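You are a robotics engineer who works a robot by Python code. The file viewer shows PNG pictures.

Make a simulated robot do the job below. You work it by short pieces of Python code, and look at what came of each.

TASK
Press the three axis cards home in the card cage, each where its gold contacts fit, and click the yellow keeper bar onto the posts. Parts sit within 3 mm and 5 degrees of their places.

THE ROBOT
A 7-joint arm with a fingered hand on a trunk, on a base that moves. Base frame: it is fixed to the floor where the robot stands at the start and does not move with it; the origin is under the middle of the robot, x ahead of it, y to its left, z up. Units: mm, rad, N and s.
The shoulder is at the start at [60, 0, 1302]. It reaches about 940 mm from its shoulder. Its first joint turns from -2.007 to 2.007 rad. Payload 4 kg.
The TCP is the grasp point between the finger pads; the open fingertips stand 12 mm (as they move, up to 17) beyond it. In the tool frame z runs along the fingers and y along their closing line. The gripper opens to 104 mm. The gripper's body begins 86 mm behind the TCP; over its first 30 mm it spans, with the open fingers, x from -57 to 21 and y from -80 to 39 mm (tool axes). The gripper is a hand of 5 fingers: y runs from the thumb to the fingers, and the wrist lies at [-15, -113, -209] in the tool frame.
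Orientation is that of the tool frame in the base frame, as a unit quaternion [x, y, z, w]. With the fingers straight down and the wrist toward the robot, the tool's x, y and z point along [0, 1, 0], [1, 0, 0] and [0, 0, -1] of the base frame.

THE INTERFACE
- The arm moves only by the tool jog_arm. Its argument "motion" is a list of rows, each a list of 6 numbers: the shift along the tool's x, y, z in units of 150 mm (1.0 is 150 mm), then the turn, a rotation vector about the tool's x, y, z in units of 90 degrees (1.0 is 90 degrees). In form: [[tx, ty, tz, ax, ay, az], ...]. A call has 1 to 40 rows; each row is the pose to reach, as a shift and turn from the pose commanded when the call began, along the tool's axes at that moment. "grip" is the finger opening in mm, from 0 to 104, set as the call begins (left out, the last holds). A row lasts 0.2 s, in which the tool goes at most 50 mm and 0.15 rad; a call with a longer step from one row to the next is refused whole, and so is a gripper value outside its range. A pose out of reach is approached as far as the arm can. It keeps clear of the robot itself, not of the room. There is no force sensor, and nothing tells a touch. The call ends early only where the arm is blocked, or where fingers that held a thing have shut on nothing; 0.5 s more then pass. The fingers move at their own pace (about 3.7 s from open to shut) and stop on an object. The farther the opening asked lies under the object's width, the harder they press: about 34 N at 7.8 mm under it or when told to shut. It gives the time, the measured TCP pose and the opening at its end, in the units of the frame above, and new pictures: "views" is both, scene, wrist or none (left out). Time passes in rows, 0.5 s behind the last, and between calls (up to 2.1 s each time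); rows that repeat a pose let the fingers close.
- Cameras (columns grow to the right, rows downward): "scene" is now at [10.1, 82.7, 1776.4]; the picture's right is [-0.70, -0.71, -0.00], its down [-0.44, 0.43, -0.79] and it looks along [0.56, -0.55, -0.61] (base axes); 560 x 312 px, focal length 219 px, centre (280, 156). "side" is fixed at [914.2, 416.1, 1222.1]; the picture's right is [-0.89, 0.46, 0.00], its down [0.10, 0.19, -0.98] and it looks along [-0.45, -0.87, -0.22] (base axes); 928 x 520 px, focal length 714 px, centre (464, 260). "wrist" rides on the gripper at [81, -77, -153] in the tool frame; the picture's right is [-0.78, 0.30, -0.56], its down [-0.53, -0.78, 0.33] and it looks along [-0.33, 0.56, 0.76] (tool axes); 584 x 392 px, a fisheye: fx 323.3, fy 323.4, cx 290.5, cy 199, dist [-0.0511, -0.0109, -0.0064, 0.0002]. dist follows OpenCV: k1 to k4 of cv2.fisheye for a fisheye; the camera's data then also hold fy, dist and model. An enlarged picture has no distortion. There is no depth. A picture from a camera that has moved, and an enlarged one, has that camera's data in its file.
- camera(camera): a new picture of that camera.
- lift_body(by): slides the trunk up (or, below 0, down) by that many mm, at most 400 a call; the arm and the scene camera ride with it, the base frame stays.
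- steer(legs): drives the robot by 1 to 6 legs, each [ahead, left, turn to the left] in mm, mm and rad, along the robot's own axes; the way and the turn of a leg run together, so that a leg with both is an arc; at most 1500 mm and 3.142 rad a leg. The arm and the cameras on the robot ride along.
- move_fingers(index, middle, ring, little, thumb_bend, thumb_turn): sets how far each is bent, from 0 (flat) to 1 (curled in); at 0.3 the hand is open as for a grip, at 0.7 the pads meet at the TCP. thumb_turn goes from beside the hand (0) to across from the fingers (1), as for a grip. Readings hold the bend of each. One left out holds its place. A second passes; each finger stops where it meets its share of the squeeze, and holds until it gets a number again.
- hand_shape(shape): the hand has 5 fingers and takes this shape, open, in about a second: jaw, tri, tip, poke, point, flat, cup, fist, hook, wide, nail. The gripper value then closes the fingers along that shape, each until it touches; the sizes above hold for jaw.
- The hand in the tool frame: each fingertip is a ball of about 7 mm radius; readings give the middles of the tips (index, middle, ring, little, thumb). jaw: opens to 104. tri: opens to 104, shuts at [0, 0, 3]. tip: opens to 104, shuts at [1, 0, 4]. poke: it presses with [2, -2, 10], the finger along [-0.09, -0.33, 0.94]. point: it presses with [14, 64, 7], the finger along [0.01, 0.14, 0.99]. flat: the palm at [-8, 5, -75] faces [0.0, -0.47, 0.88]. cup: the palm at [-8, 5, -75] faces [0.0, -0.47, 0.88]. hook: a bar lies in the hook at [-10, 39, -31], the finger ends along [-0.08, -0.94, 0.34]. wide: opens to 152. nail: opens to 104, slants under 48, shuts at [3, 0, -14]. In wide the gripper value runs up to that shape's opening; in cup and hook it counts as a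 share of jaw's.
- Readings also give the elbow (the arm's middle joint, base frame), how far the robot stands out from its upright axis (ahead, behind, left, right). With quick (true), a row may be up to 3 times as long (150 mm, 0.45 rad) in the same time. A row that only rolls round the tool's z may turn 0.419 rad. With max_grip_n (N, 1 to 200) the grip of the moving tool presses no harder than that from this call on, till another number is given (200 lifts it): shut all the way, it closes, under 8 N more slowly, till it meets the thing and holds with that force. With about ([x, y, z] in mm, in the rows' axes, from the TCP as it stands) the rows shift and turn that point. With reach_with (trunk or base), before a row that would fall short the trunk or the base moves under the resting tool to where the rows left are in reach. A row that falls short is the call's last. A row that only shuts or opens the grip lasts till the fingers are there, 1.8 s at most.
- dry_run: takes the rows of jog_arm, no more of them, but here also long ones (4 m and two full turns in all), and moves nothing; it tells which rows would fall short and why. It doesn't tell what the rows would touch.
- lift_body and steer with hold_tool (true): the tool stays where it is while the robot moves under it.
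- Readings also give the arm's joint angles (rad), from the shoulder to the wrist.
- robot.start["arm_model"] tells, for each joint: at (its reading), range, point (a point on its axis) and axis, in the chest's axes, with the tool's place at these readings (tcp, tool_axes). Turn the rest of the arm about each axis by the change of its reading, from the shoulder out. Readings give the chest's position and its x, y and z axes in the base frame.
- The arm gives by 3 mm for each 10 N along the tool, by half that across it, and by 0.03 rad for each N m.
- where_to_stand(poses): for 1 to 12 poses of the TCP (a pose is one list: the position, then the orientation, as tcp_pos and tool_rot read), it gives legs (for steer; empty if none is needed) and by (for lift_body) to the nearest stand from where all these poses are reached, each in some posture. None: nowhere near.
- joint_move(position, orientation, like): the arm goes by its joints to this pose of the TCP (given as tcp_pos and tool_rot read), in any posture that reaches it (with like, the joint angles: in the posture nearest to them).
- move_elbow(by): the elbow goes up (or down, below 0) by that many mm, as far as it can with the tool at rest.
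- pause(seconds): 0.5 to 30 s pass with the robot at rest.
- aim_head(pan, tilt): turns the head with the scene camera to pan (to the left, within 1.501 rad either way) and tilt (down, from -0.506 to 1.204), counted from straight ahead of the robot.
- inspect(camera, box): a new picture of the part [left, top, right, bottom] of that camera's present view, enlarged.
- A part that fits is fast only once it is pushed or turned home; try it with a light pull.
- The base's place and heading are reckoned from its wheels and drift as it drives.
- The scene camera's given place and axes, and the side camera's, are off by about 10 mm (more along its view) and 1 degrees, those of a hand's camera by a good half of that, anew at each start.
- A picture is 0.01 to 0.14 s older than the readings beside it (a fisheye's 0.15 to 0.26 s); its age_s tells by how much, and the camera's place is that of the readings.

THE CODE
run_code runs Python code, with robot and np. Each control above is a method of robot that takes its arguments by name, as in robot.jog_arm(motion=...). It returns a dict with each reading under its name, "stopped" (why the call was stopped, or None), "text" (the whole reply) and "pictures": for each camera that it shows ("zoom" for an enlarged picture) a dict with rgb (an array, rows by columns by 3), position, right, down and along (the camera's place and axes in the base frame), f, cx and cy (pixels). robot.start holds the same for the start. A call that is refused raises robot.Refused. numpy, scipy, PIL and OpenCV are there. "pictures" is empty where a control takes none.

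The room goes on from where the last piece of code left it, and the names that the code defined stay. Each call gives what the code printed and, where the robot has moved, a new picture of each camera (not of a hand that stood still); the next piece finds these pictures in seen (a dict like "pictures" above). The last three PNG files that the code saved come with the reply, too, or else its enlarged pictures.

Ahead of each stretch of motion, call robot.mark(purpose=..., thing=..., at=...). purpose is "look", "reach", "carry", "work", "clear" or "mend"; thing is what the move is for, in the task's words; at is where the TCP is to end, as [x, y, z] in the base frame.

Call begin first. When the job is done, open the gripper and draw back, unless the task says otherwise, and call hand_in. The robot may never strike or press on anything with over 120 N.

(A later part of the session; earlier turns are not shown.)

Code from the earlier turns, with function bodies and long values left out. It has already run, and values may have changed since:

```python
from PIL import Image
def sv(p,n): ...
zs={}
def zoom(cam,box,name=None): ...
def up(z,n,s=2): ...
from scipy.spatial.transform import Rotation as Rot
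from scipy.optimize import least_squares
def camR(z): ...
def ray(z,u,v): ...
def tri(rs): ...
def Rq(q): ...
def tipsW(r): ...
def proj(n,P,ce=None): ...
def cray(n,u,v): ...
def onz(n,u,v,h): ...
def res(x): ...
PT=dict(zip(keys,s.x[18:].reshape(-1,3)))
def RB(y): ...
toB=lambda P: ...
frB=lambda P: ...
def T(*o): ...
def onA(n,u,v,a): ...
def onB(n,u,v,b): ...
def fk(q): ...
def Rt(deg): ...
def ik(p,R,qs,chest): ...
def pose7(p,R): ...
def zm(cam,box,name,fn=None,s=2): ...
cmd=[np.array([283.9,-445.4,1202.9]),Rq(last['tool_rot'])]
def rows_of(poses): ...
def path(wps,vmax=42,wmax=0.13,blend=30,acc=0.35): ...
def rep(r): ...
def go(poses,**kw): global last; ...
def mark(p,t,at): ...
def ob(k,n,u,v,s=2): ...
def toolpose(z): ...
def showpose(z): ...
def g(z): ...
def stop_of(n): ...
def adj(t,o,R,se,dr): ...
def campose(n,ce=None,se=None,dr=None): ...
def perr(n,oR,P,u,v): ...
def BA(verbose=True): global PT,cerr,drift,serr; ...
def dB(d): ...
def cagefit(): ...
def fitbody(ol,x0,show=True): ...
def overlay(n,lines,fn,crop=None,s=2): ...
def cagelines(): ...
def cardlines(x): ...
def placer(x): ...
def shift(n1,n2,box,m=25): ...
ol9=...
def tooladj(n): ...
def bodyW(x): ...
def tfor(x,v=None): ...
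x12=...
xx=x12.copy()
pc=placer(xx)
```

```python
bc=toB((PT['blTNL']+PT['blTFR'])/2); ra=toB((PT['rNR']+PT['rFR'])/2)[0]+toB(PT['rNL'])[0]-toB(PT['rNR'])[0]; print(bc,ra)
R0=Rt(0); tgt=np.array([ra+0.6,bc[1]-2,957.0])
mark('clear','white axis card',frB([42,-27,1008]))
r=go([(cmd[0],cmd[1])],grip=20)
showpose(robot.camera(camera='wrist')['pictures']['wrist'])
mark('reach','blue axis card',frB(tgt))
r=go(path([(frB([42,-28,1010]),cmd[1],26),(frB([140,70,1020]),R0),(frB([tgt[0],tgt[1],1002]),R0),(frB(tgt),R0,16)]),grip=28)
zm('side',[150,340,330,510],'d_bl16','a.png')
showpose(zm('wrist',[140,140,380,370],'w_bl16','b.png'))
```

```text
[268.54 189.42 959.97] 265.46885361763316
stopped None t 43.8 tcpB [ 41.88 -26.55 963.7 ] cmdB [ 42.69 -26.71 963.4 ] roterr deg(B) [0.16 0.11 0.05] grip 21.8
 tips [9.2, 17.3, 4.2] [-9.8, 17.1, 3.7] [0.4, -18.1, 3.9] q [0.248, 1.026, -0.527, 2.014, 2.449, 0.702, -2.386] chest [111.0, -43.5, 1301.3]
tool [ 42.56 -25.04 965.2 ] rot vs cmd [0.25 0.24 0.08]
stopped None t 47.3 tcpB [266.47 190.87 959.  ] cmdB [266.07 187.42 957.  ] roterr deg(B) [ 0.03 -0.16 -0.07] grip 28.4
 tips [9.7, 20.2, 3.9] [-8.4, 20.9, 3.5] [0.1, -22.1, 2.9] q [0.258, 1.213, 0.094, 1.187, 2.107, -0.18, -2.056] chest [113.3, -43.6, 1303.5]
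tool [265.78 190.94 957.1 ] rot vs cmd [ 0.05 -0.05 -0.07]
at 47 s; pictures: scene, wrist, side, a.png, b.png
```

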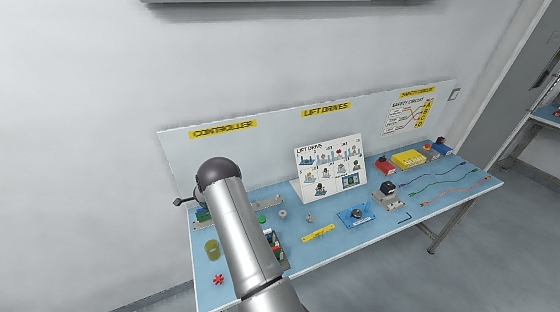

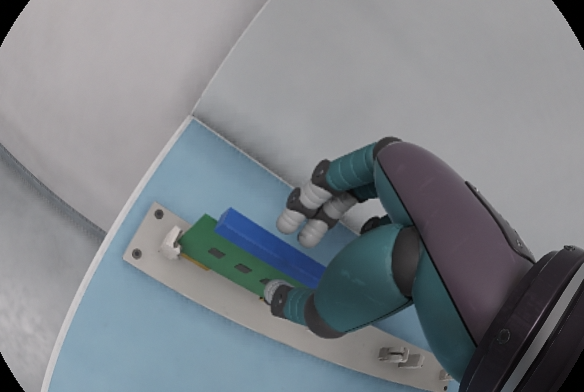

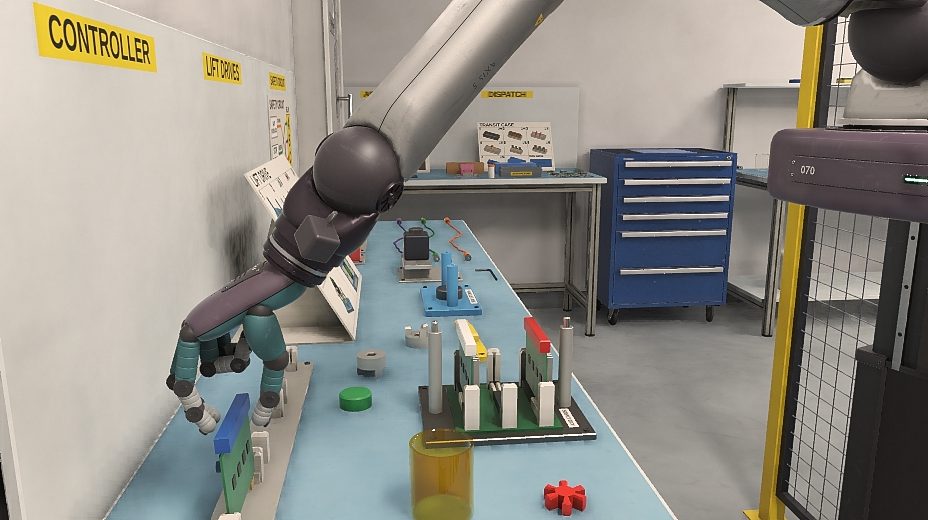

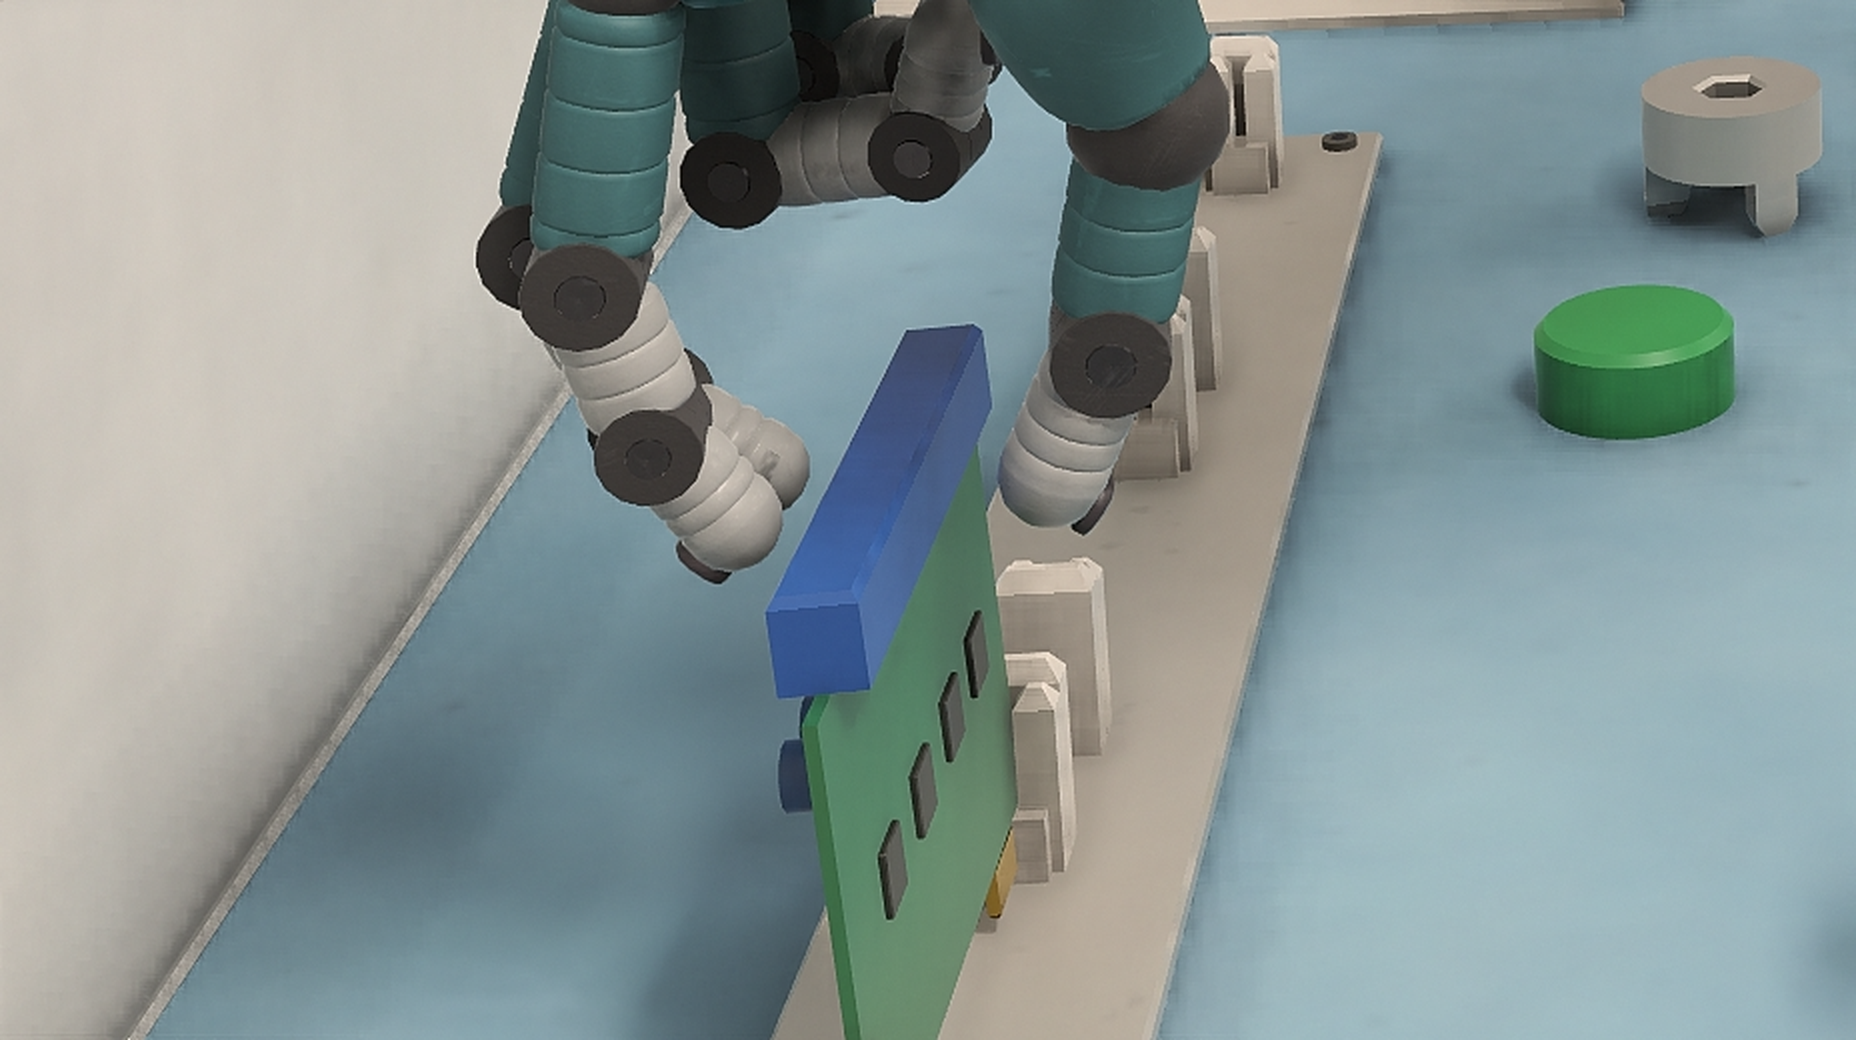

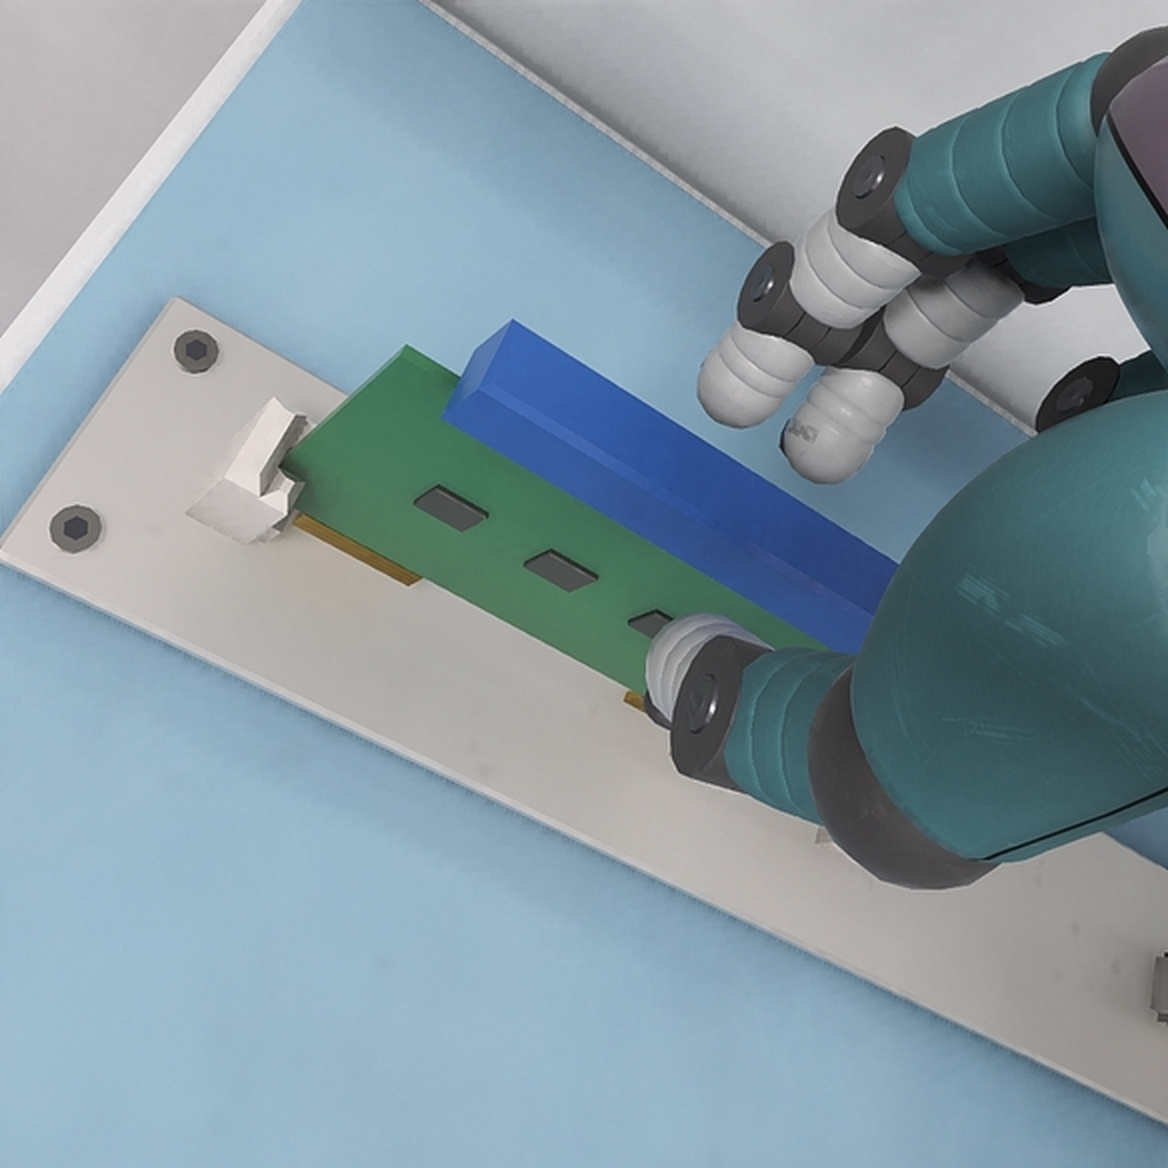

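```python
ob('rNL','w_bl16',76,527)
def bluepath(sg):
    return path([(frB([tgt[0]-0.5,tgt[1],992]),R0,16),(frB([258,tgt[1]-3,1040]),Rt(sg*8),30),(frB([205,150,1080]),Rt(sg*45)),(frB([130,95,1088]),Rt(sg*95)),(frB([55,40,1088]),Rt(sg*145)),(frB([0,-2,1086]),Rt(sg*180)),(frB([0,-2,1012]),Rt(sg*180),25)],wmax=0.14)
for sg in (-1,1):
    pl=bluepath(sg); print(sg,len(pl),robot.dry_run(motion=rows_of(pl))['text'])
```

```text
-1 31 every row is in reach
fingertips at the last pose, as now bent (base frame): [[496.0, -271.0, 1009.0], [503.0, -254.0, 1009.0], [534.0, -249.0, 1068.0], [539.0, -239.0, 1074.0], [540.0, -278.0, 1010.0]]
1 31 would fall short: row 9, 10, 11, 12, 13, 14, 15, 16, 17, 18, 19, 20, 21, 22, 23, 24, 25, 26, 27, 28, 29, 30, 31 (row 9: joint 7 at its end (1 is at the shoulder); short by 12.0 mm and 0.105 rad; another posture of the arm reaches the last pose; with reach_with the robot looks for a place from which the rows are in reach)
fingertips at the last pose, as now bent (base frame): [[496.0, -271.0, 1009.0], [503.0, -254.0, 1009.0], [534.0, -249.0, 1068.0], [539.0, -239.0, 1074.0], [540.0, -278.0, 1010.0]]
at 47 s; pictures: scene, wrist, side
```

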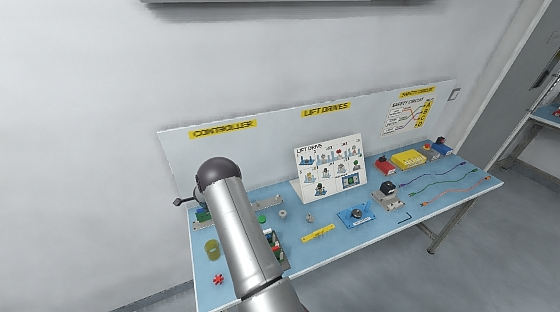

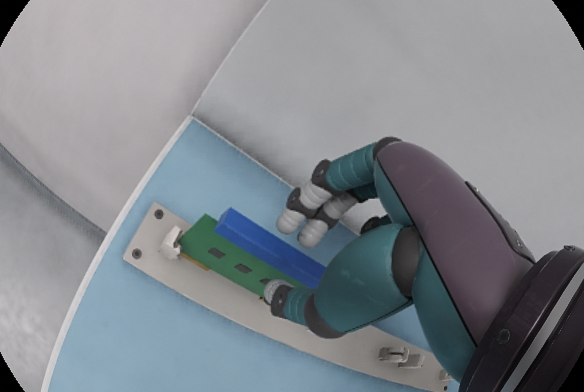

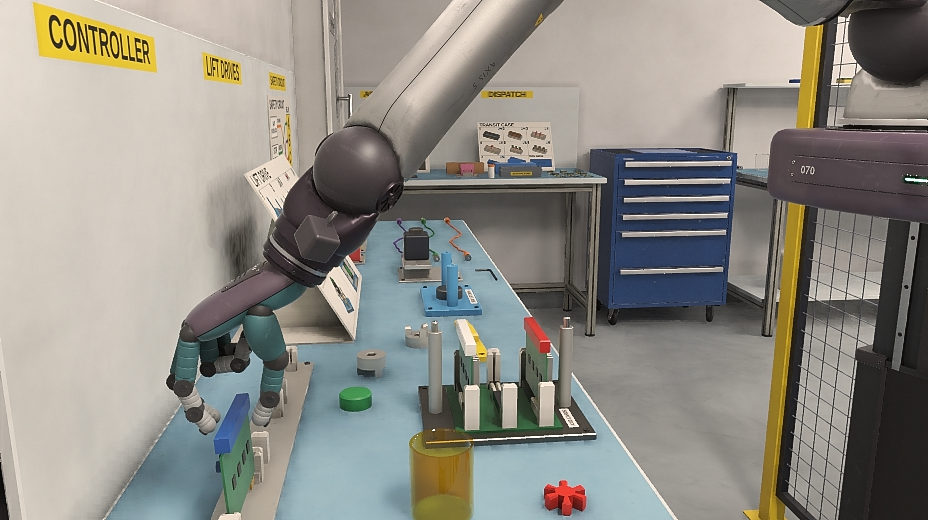

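```python
r=go([(cmd[0],cmd[1])],grip=0)
ft=r['fingertips']
if ft[0][1]-ft[4][1]>17.5:
    mark('carry','blue axis card',frB([0,0,963]))
    r=go(bluepath(-1))
zm('side',[420,270,600,410],'d_bl17','a.png')
showpose(zm('wrist',[120,140,370,390],'w_bl17','b.png'))
```

```text
stopped None t 49.4 tcpB [266.55 191.22 958.5 ] cmdB [266.07 187.42 957.  ] roterr deg(B) [-0.04 -0.25 -0.07] grip 4.2
 tips [7.7, 8.2, 4.5] [-9.8, 9.1, 4.1] [0.2, -12.1, 2.0] q [0.257, 1.215, 0.091, 1.185, 2.107, -0.176, -2.053] chest [113.3, -43.5, 1303.5]
stopped None t 57.0 tcpB [  -1.95    0.67 1012.7 ] cmdB [   0.   -2. 1012.] roterr deg(B) [-0.03  0.16  0.02] grip 3.7
 tips [7.7, 8.2, 4.5] [-10.0, 6.3, 2.7] [0.2, -13.3, 3.3] q [0.916, 1.131, 0.656, 1.431, 2.545, -1.477, 0.279] chest [112.5, -45.2, 1301.1]
tool [  -3.9    -1.08 1012.91] rot vs cmd [-0.1   0.04  0.18]
at 57 s; pictures: scene, wrist, side, a.png, b.png
```

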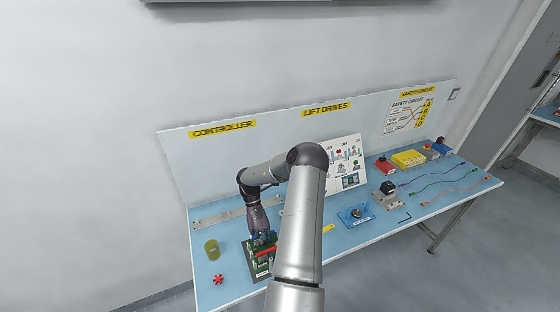

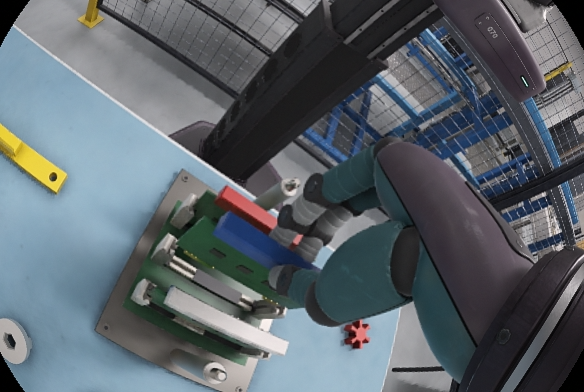

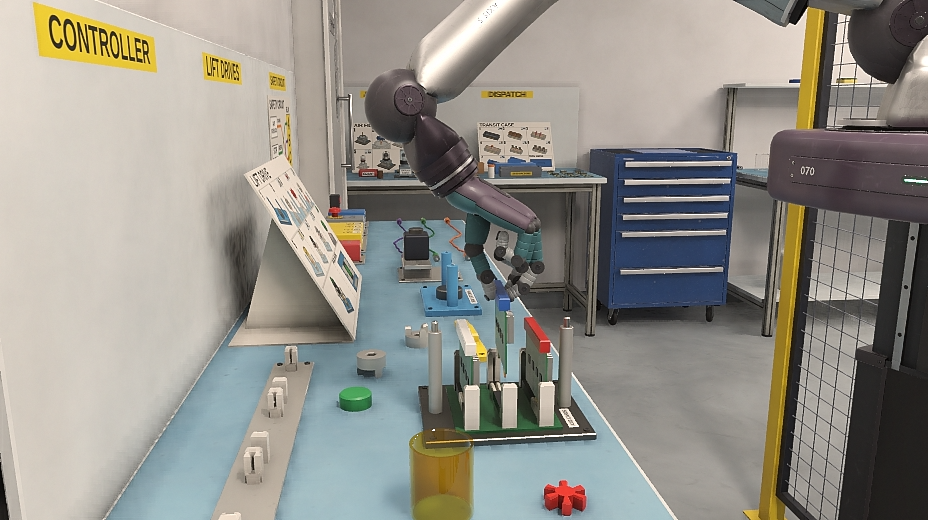

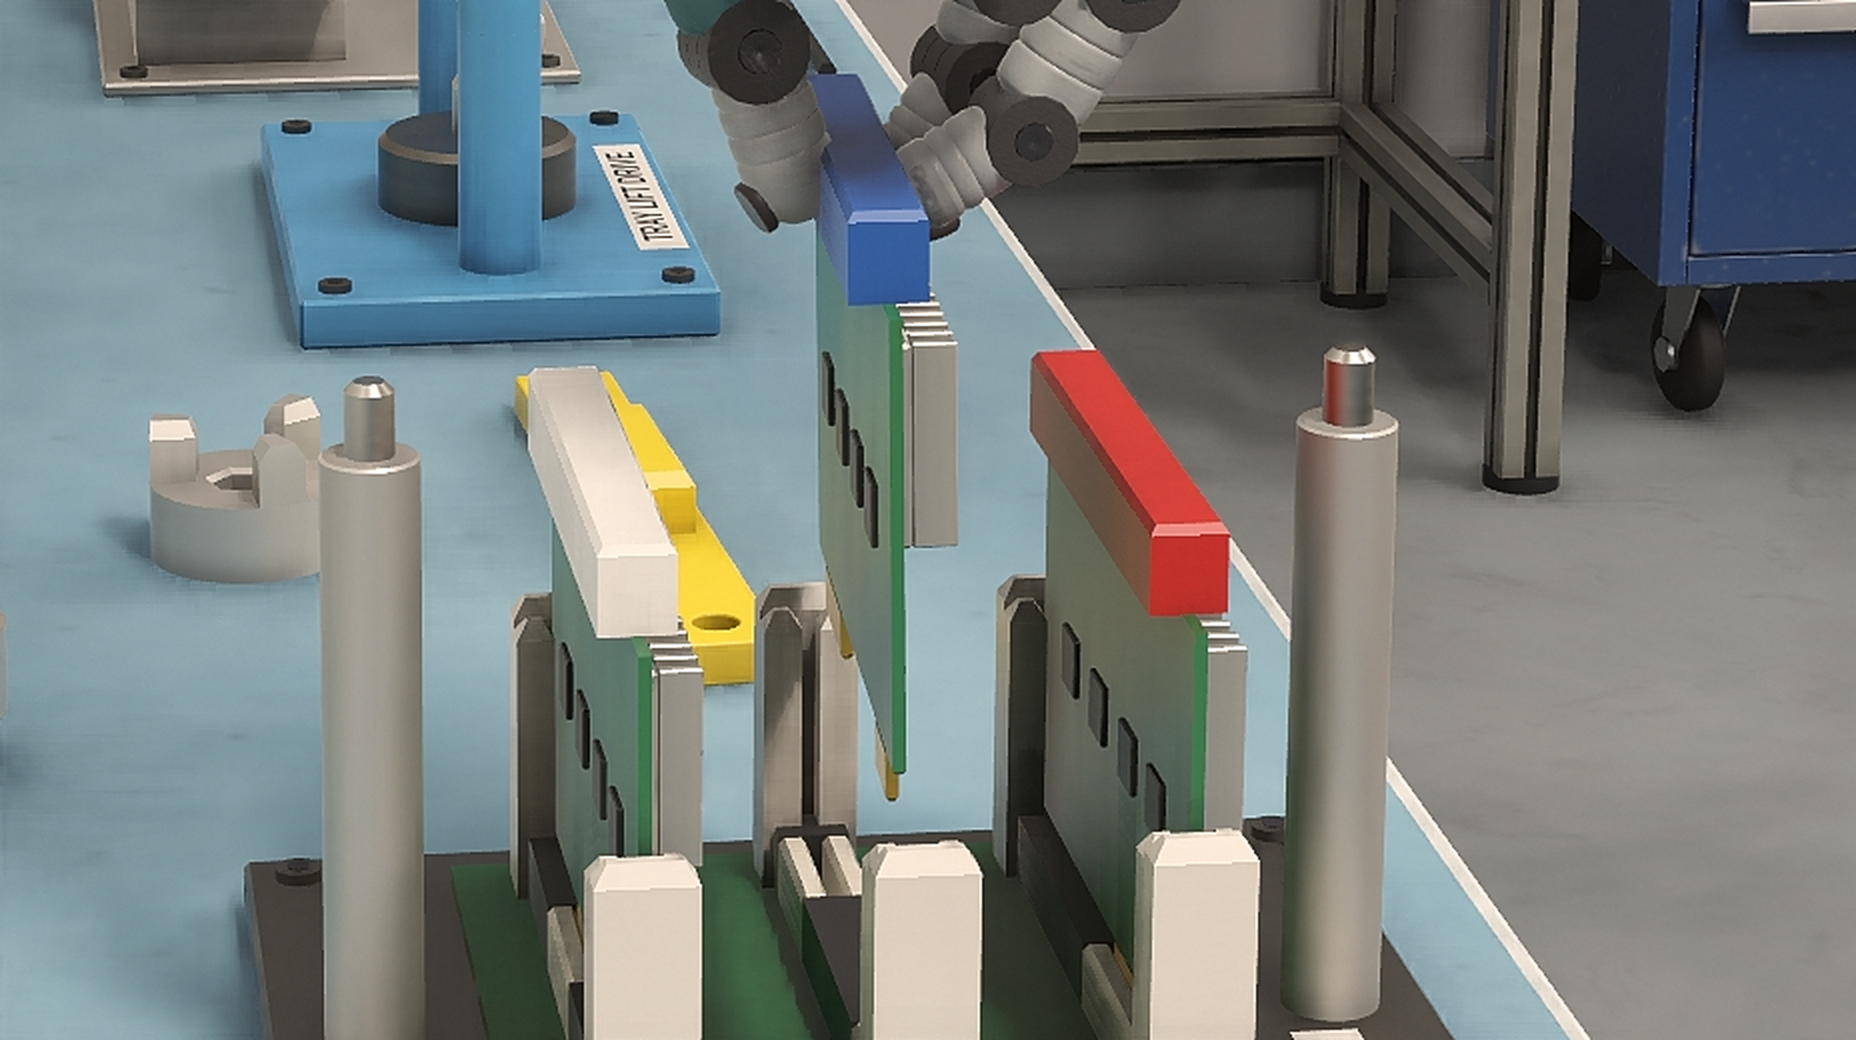

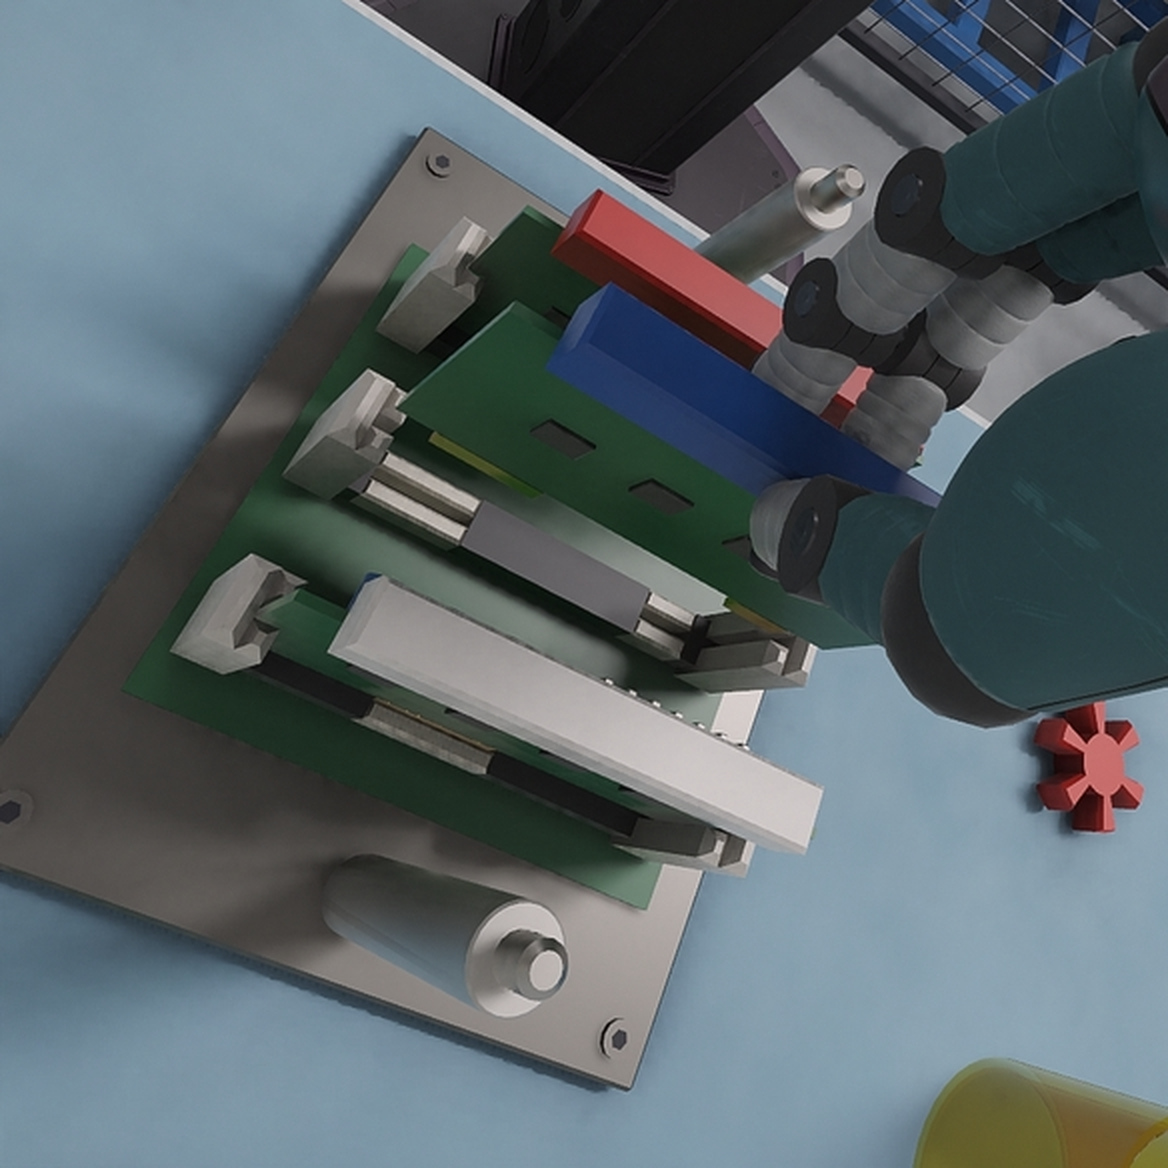

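```python
for k,u,v in [('cNR',442,161),('pN',851,180),('cFR',9,811),('pF',545,969),('cFL',620,1040)]: ob(k,'w_bl17',u,v)
BA()
Cc,yaw=cagefit(); print(Cc,np.degrees(yaw))
x17=fitbody([('w_bl17',514,301,(-1,-55,70)),('w_bl17',398,408,(1,-55,0)),('w_bl17',820,648,(1,55,0)),('w_bl17',547,370,(6,-46,70)),
('d_bl17',889,320,(1,55,70)),('d_bl17',902,320,(-1,55,70)),('d_bl17',848,305,(6,46,70)),('d_bl17',929,302,(-6,46,70)),('d_bl17',855,74,(-5,-45,84)),('d_bl17',821,548,(1,-55,0)),('d_bl17',892,773,(1,55,0)),('d_bl17',906,772,(-1,55,0))],[0,0,932,0,0,0])
print(np.array(cardlines(x17)[0][0]))
pt,Rtl=tooladj('w_bl17'); print('actual-cmd',toB(pt)-toB(cmd[0]),np.degrees(Rot.from_matrix(Rtl@cmd[1].T).as_rotvec())@RB(yaw))
overlay('w_bl17',cagelines()+cardlines(x17),'a.png',(150,180,950,900),3)
```

```text
cost 88.89337784136278 
 [[ 0.76  0.2   0.21  0.37 -0.27 -0.33]
 [ 8.5  -4.9   9.64  0.38 -0.48 -0.88]
 [-6.82 -0.89 -8.06  0.13  0.12  0.03]] [ 2.6  -0.45 -0.06]
{0.0: array([ 0.37, -0.21,  0.74,  0.02, -0.02, -0.06]), 2.6: array([ 0.27, -1.22,  0.13, -0.01, -0.08,  0.02]), 6.9: array([ 0.53, -0.49, -0.13, -0.03, -0.01, -0.03]), 10.2: array([-0.4 ,  0.28, -0.2 ,  0.04,  0.03, -0.02]), 14.6: array([-0.54,  1.08, -0.44,  0.06,  0.05, -0.01]), 16.5: array([ 0.19, -0.66,  1.32, -0.04,  0.  , -0.05]), 18.0: array([-0.24, -0.13, -0.03, -0.01,  0.02,  0.01]), 24.4: array([-0.25, -0.02, -0.03, -0.  ,  0.01, -0.04]), 29.7: array([ 0.24,  0.87, -0.22,  0.07, -0.11,  0.07]), 32.0: array([-0.49,  0.29,  0.05, -0.  ,  0.12,  0.12]), 34.5: array([ 0.49, -0.17, -0.61,  0.01, -0.03,  0.01]), 36.5: array([-0.32,  0.46, -0.54, -0.06,  0.06,  0.07]), 47.3: array([ 0.3 , -0.47,  0.1 , -0.04, -0.03, -0.01]), 57.0: array([ 1.97, -0.05,  0.06, -0.03, -0.07, -0.1 ])} {0.0: array([-0.16,  0.24,  0.16]),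 2.6: array([-0.19,  0.14, -0.02]), 6.9: array([-1.03,  0.1 ,  0.16])}
cNL [-86.72  70.55 871.1 ] [0.48 0.38 0.53]
cNR [-86.37 -71.08 871.14] [0.43 0.4  0.52]
cFR [ 85.03 -70.88 871.12] [0.4  0.37 0.52]
cFL [ 84.95  71.05 871.14] [0.45 0.38 0.53]
pF [ 76.82   0.2  979.53] [0.4  0.35 0.47]
pN [-78.61  -0.4  979.53] [0.43 0.36 0.47]
rNL [244.75 266.25 867.63] [0.72 0.62 0.56]
rNR [ 245.38 -184.87  867.61] [0.48 0.51 0.55]
rFR [ 283.51 -184.77  867.6 ] [0.53 0.55 0.56]
hL [  -3.4  -188.16  869.95] [0.43 0.49 0.53]
hR [   8.16 -343.41  869.92] [0.55 0.65 0.53]
redTNL [254.49 -63.53 960.09] [0.55 0.55 0.59]
redTFR [ 265.12 -154.92  960.34] [0.55 0.58 0.56]
whTNL [254.45  85.96 959.82] [0.62 0.57 0.61]
whTFR [264.91  -4.78 960.63] [0.53 0.54 0.57]
blTFR [272.79 144.55 960.43] [0.66 0.61 0.59]
blTNL [261.51 235.45 960.14] [0.87 0.86 0.67]
redTFL [264.62 -64.18 960.48] [0.58 0.75 0.64]
[('pN', 'd_top', np.float64(3.8)), ('redTNL', 's_rack', np.float64(3.8)), ('whTNL', 's_rack', np.float64(3.2))]
[ 519.19 -269.72    0.  ] -20.83280465230552
pose (bench) [  0.38   1.15 932.42   1.09   1.46  -2.53] res [0.75 0.92 1.86 1.08 0.1  0.15 0.11 0.02 1.04 1.02 0.85 0.81]
[[   4.57   54.71 1003.4 ]
 [   2.82   56.09  933.44]
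 [  -2.06  -53.79  931.41]
 [  -0.3   -55.16 1001.37]]
actual-cmd [-1.69  1.71  0.86] [-0.1  -0.04  0.08]
at 57 s; pictures: a.png
```

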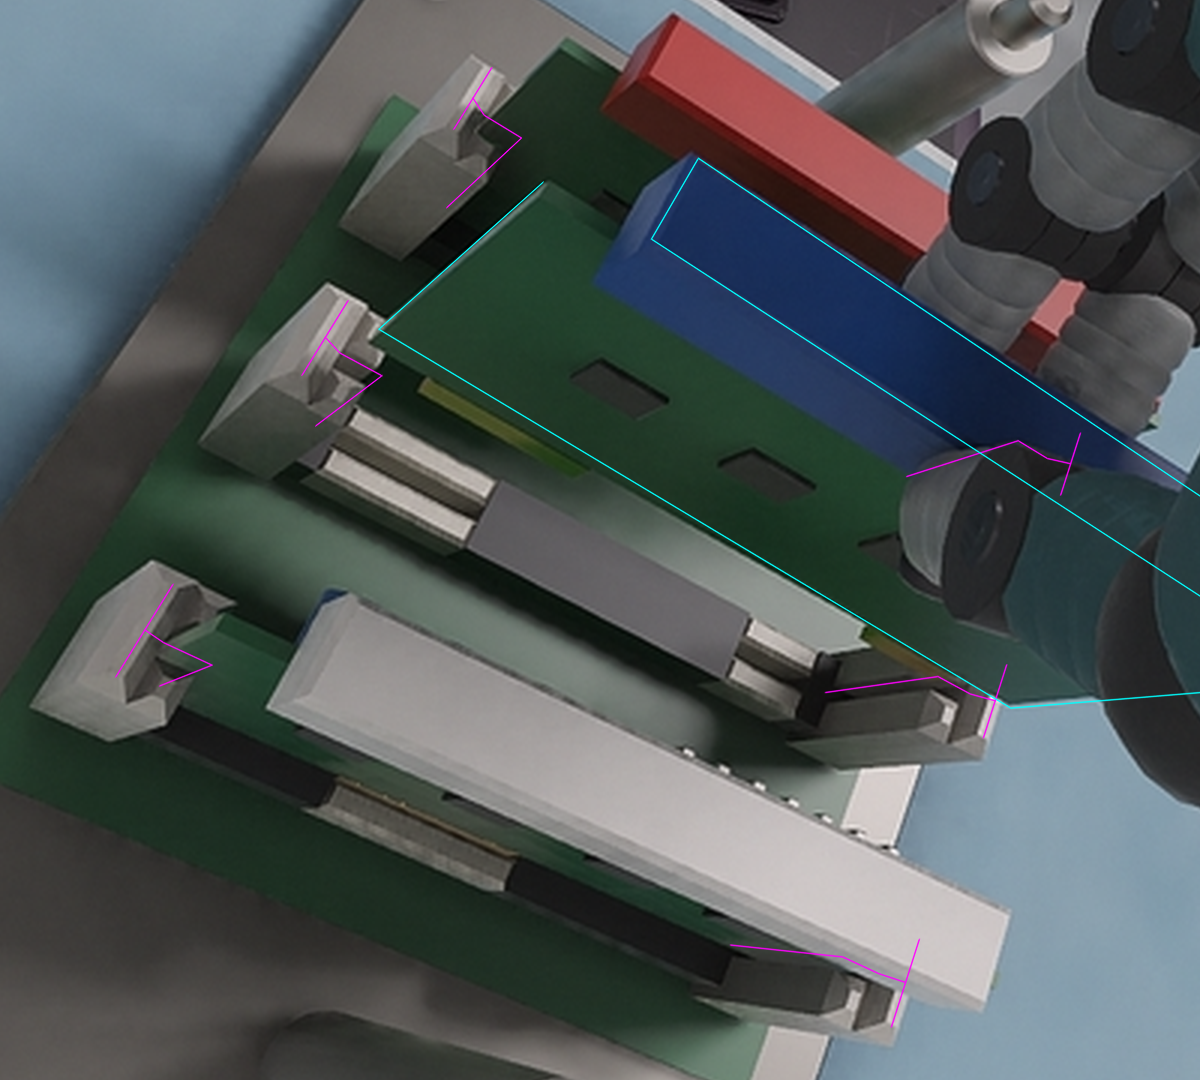

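```python
zm('side',[420,270,600,410],'d_bl17b'); zm('wrist',[120,140,370,390],'w_bl17b')
print(shift('d_bl17','d_bl17b',(860,680,920,810)),shift('w_bl17','w_bl17b',(500,400,720,530))[0]*zs['w_bl17']['f']/800)
zm('side',[470,335,540,395],'d_bl17z','a.png')
z=zm('wrist',[145,185,310,335],'w_bl17z')
Image.fromarray((255*(z['rgb']/255.)**0.65).astype(np.uint8)).resize((1168,1168),Image.LANCZOS).save('b.png')
```

```text
(array([0., 0.]), 1.0) [-0. -0.]
at 57 s; pictures: a.png, b.png
```

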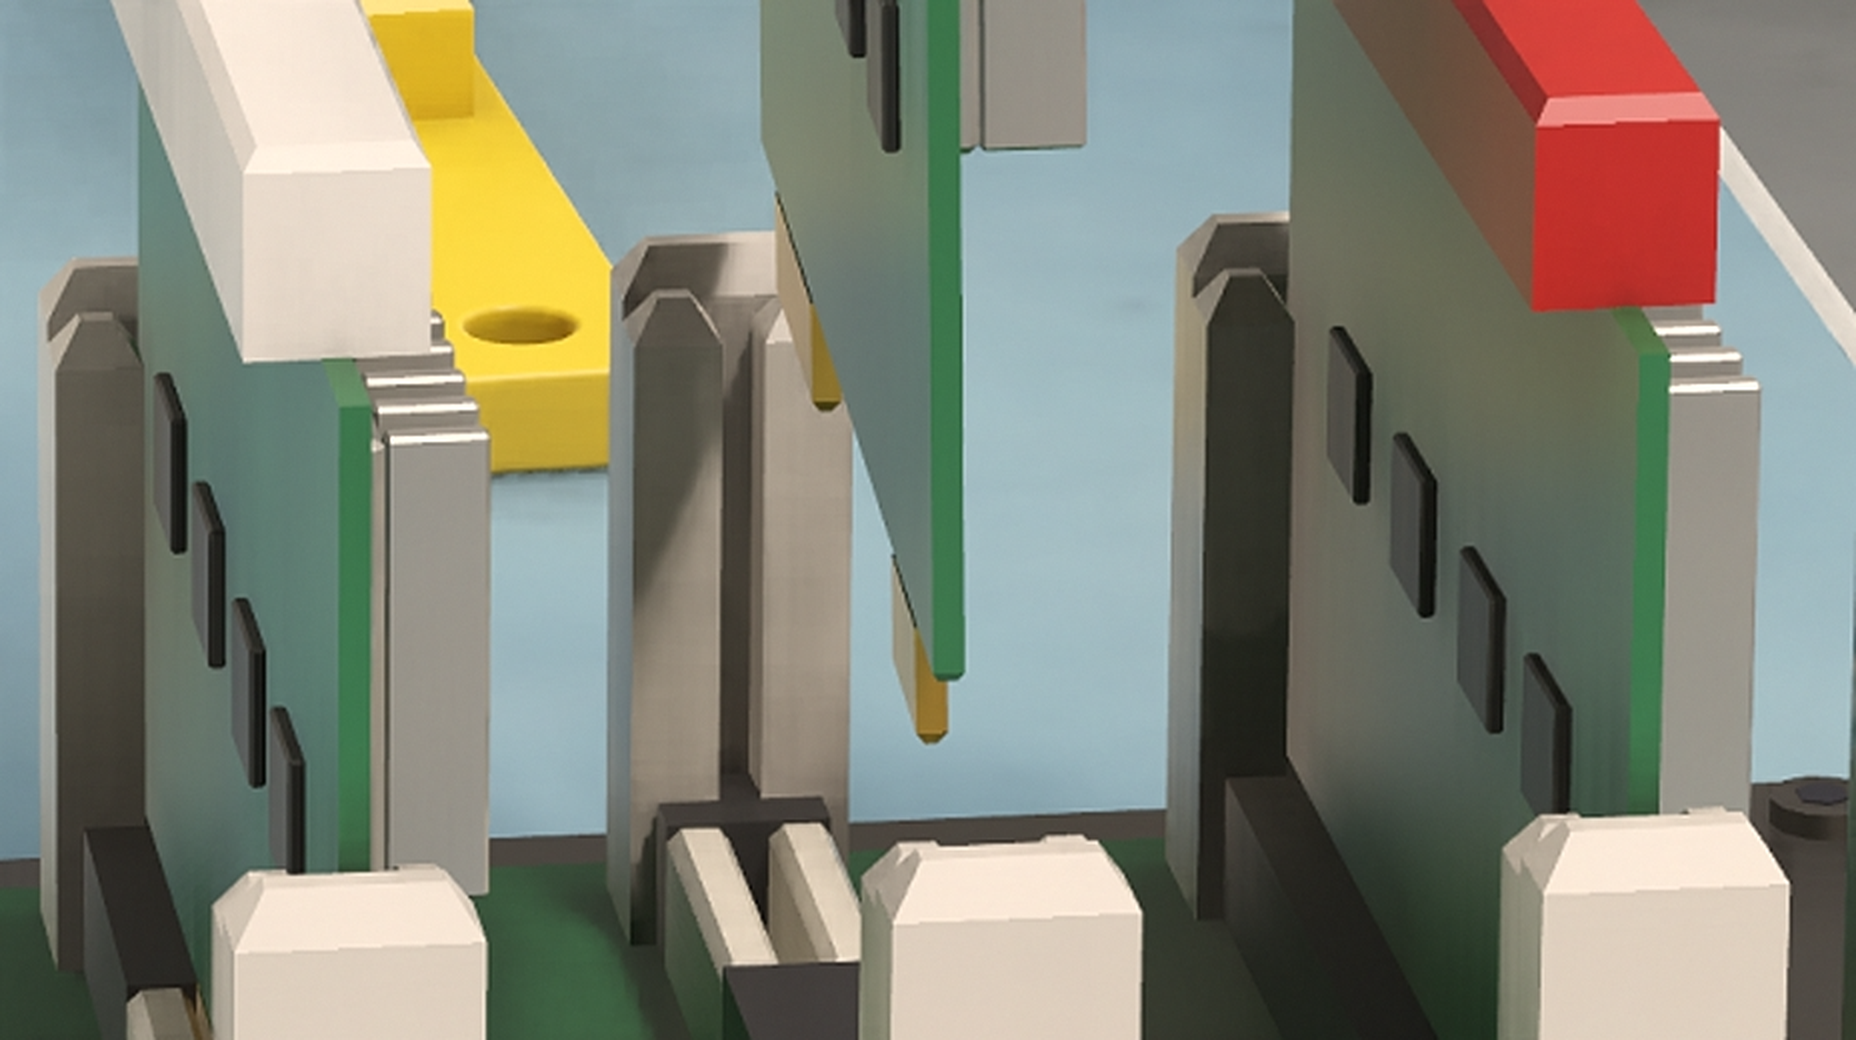

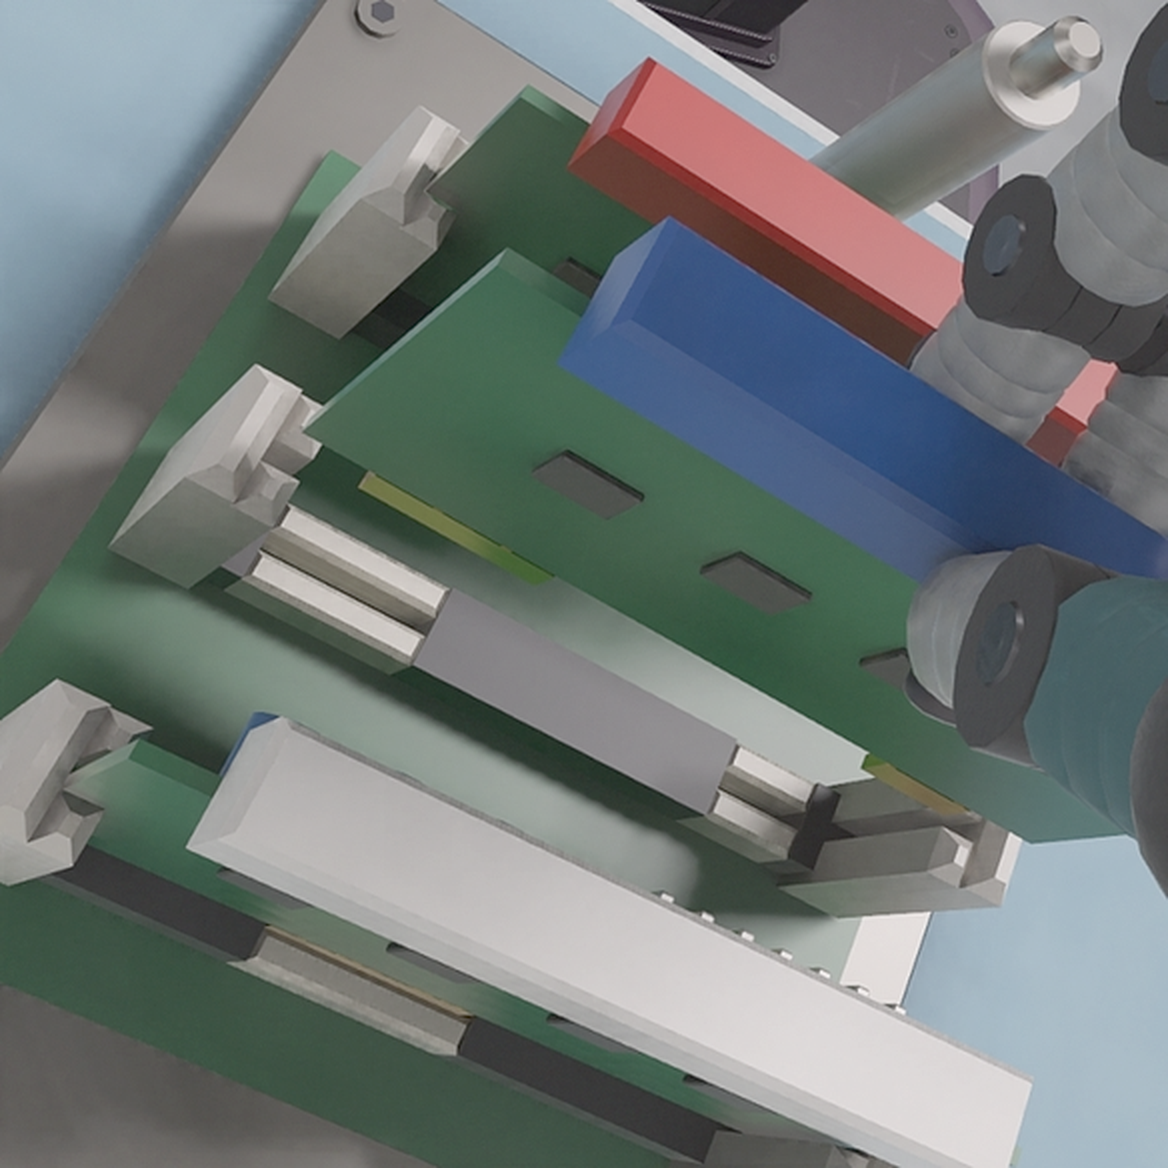

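```python
def fit2(ol,x0,gp):
    gp=np.array(gp,float)
    def body(x,i):
        rv=x[3+3*i:6+3*i]; R=Rot.from_rotvec(np.radians(rv)).as_matrix(); return np.r_[x[:3]-R@gp,rv],R
    def res(x):
        out=[]
        for n,u,v,m in ol:
            b,R=body(x,0 if n[0]=='w' else 1); out.append(perr(n,campose(n),frB(b[:3]+R@np.array(m,float)),u/2,v/2))
        return np.concatenate(out+[0.15*(x[3:6]-x[6:9])])
    s=least_squares(res,np.r_[np.array(x0[:3])+gp,x0[3:],x0[3:]])
    a,b=body(s.x,0)[0],body(s.x,1)[0]
    print('wrist',a,'\nside ',b,'\nres',np.linalg.norm(s.fun.reshape(-1,3),axis=1)); return a,b
ol17=[('w_bl17z',507,248,(-1,-55,70)),('w_bl17z',304,433,(1,-55,0.6)),('w_bl17z',1029,843,(1,55,0.6)),('w_bl17z',558,362,(6,-46,70)),('w_bl17z',629,318,(5,-45,84)),
('d_bl17',889,320,(1,55,70)),('d_bl17',902,320,(-1,55,70)),('d_bl17',848,305,(6,46,70)),('d_bl17',929,302,(-6,46,70)),('d_bl17',855,74,(-5,-45,84)),('d_bl17z',762,140,(1,-55,0.6)),('d_bl17z',933,674,(1,55,0.6)),('d_bl17z',965,673,(-1,55,0.6))]
xw,xs=fit2(ol17,[0,0,932,0,0,0],[0,0,77])
print(zs['w_bl17z']['age_s'],zs['d_bl17z']['age_s'])
_=fit2(ol9,[42,0,936,0,0,0],[0,-25,77])
```

```text
wrist [  0.54   0.6  932.51   0.46   0.9   -1.13] 
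side  [  0.35   1.53 932.53   1.13   1.07  -3.2 ] 
res [0.05 0.41 0.34 0.22 0.19 0.03 0.09 0.03 0.04 0.22 0.1  0.08 0.05 0.33]
0.212 0.12
wrist [ 39.51  -2.19 935.37  -1.4    0.55   0.23] 
side  [ 38.88  -1.72 935.52  -1.05   0.97   0.36] 
res [0.23 0.28 0.3  0.33 0.44 0.51 0.37 0.35 0.09]
at 57 s; pictures: none, as the robot has not moved
```

```python
for i in range(2):
    last=robot.pause(seconds=0.6); rep(last)
    zm('side',[470,335,540,395],f'd_p{i}'); zm('wrist',[145,185,310,335],f'w_p{i}')
    print('side left',shift('d_bl17z',f'd_p{i}',(890,600,1000,760),45),'right',shift('d_bl17z',f'd_p{i}',(730,90,800,200),45))
    k=zs['w_bl17z']['f']/800
    print('wrist px',shift('w_bl17z',f'w_p{i}',(520,440,660,530))[0]*k,shift('w_bl17z',f'w_p{i}',(1020,800,1100,870))[0]*k,shift('w_bl17z',f'w_p{i}',(980,20,1120,140))[0]*k)
```

```text
stopped None t 57.6 tcpB [  -1.26    0.82 1012.8 ] cmdB [   0.81   -1.91 1012.  ] roterr deg(B) [0.   0.   0.02] grip 3.5
 tips [7.2, 9.4, 4.0] [-10.0, 6.3, 2.7] [2.4, -13.2, 3.6] q [0.916, 1.131, 0.656, 1.431, 2.546, -1.477, 0.279] chest [112.5, -45.2, 1301.1]
side left (array([-4.7 ,  0.25]), 0.682) right (array([3.75, 0.89]), 0.85)
wrist px [10.1  16.05] [ 25. -25.] [-2.47 -0.63]
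stopped None t 58.2 tcpB [  -1.26    0.82 1012.8 ] cmdB [   0.81   -1.91 1012.  ] roterr deg(B) [0.   0.   0.02] grip 3.5
 tips [7.2, 9.4, 4.0] [-10.0, 6.3, 2.7] [2.4, -13.2, 3.6] q [0.916, 1.131, 0.656, 1.431, 2.546, -1.477, 0.279] chest [112.5, -45.2, 1301.1]
side left (array([-4.42,  0.21]), 0.672) right (array([4.  , 0.77]), 0.831)
wrist px [ 9.81 15.86] [ 25. -25.] [-2.37 -0.66]
at 58 s; pictures: scene, wrist, side, 121_zoom.png, 123_zoom.png, 124_zoom.png
```

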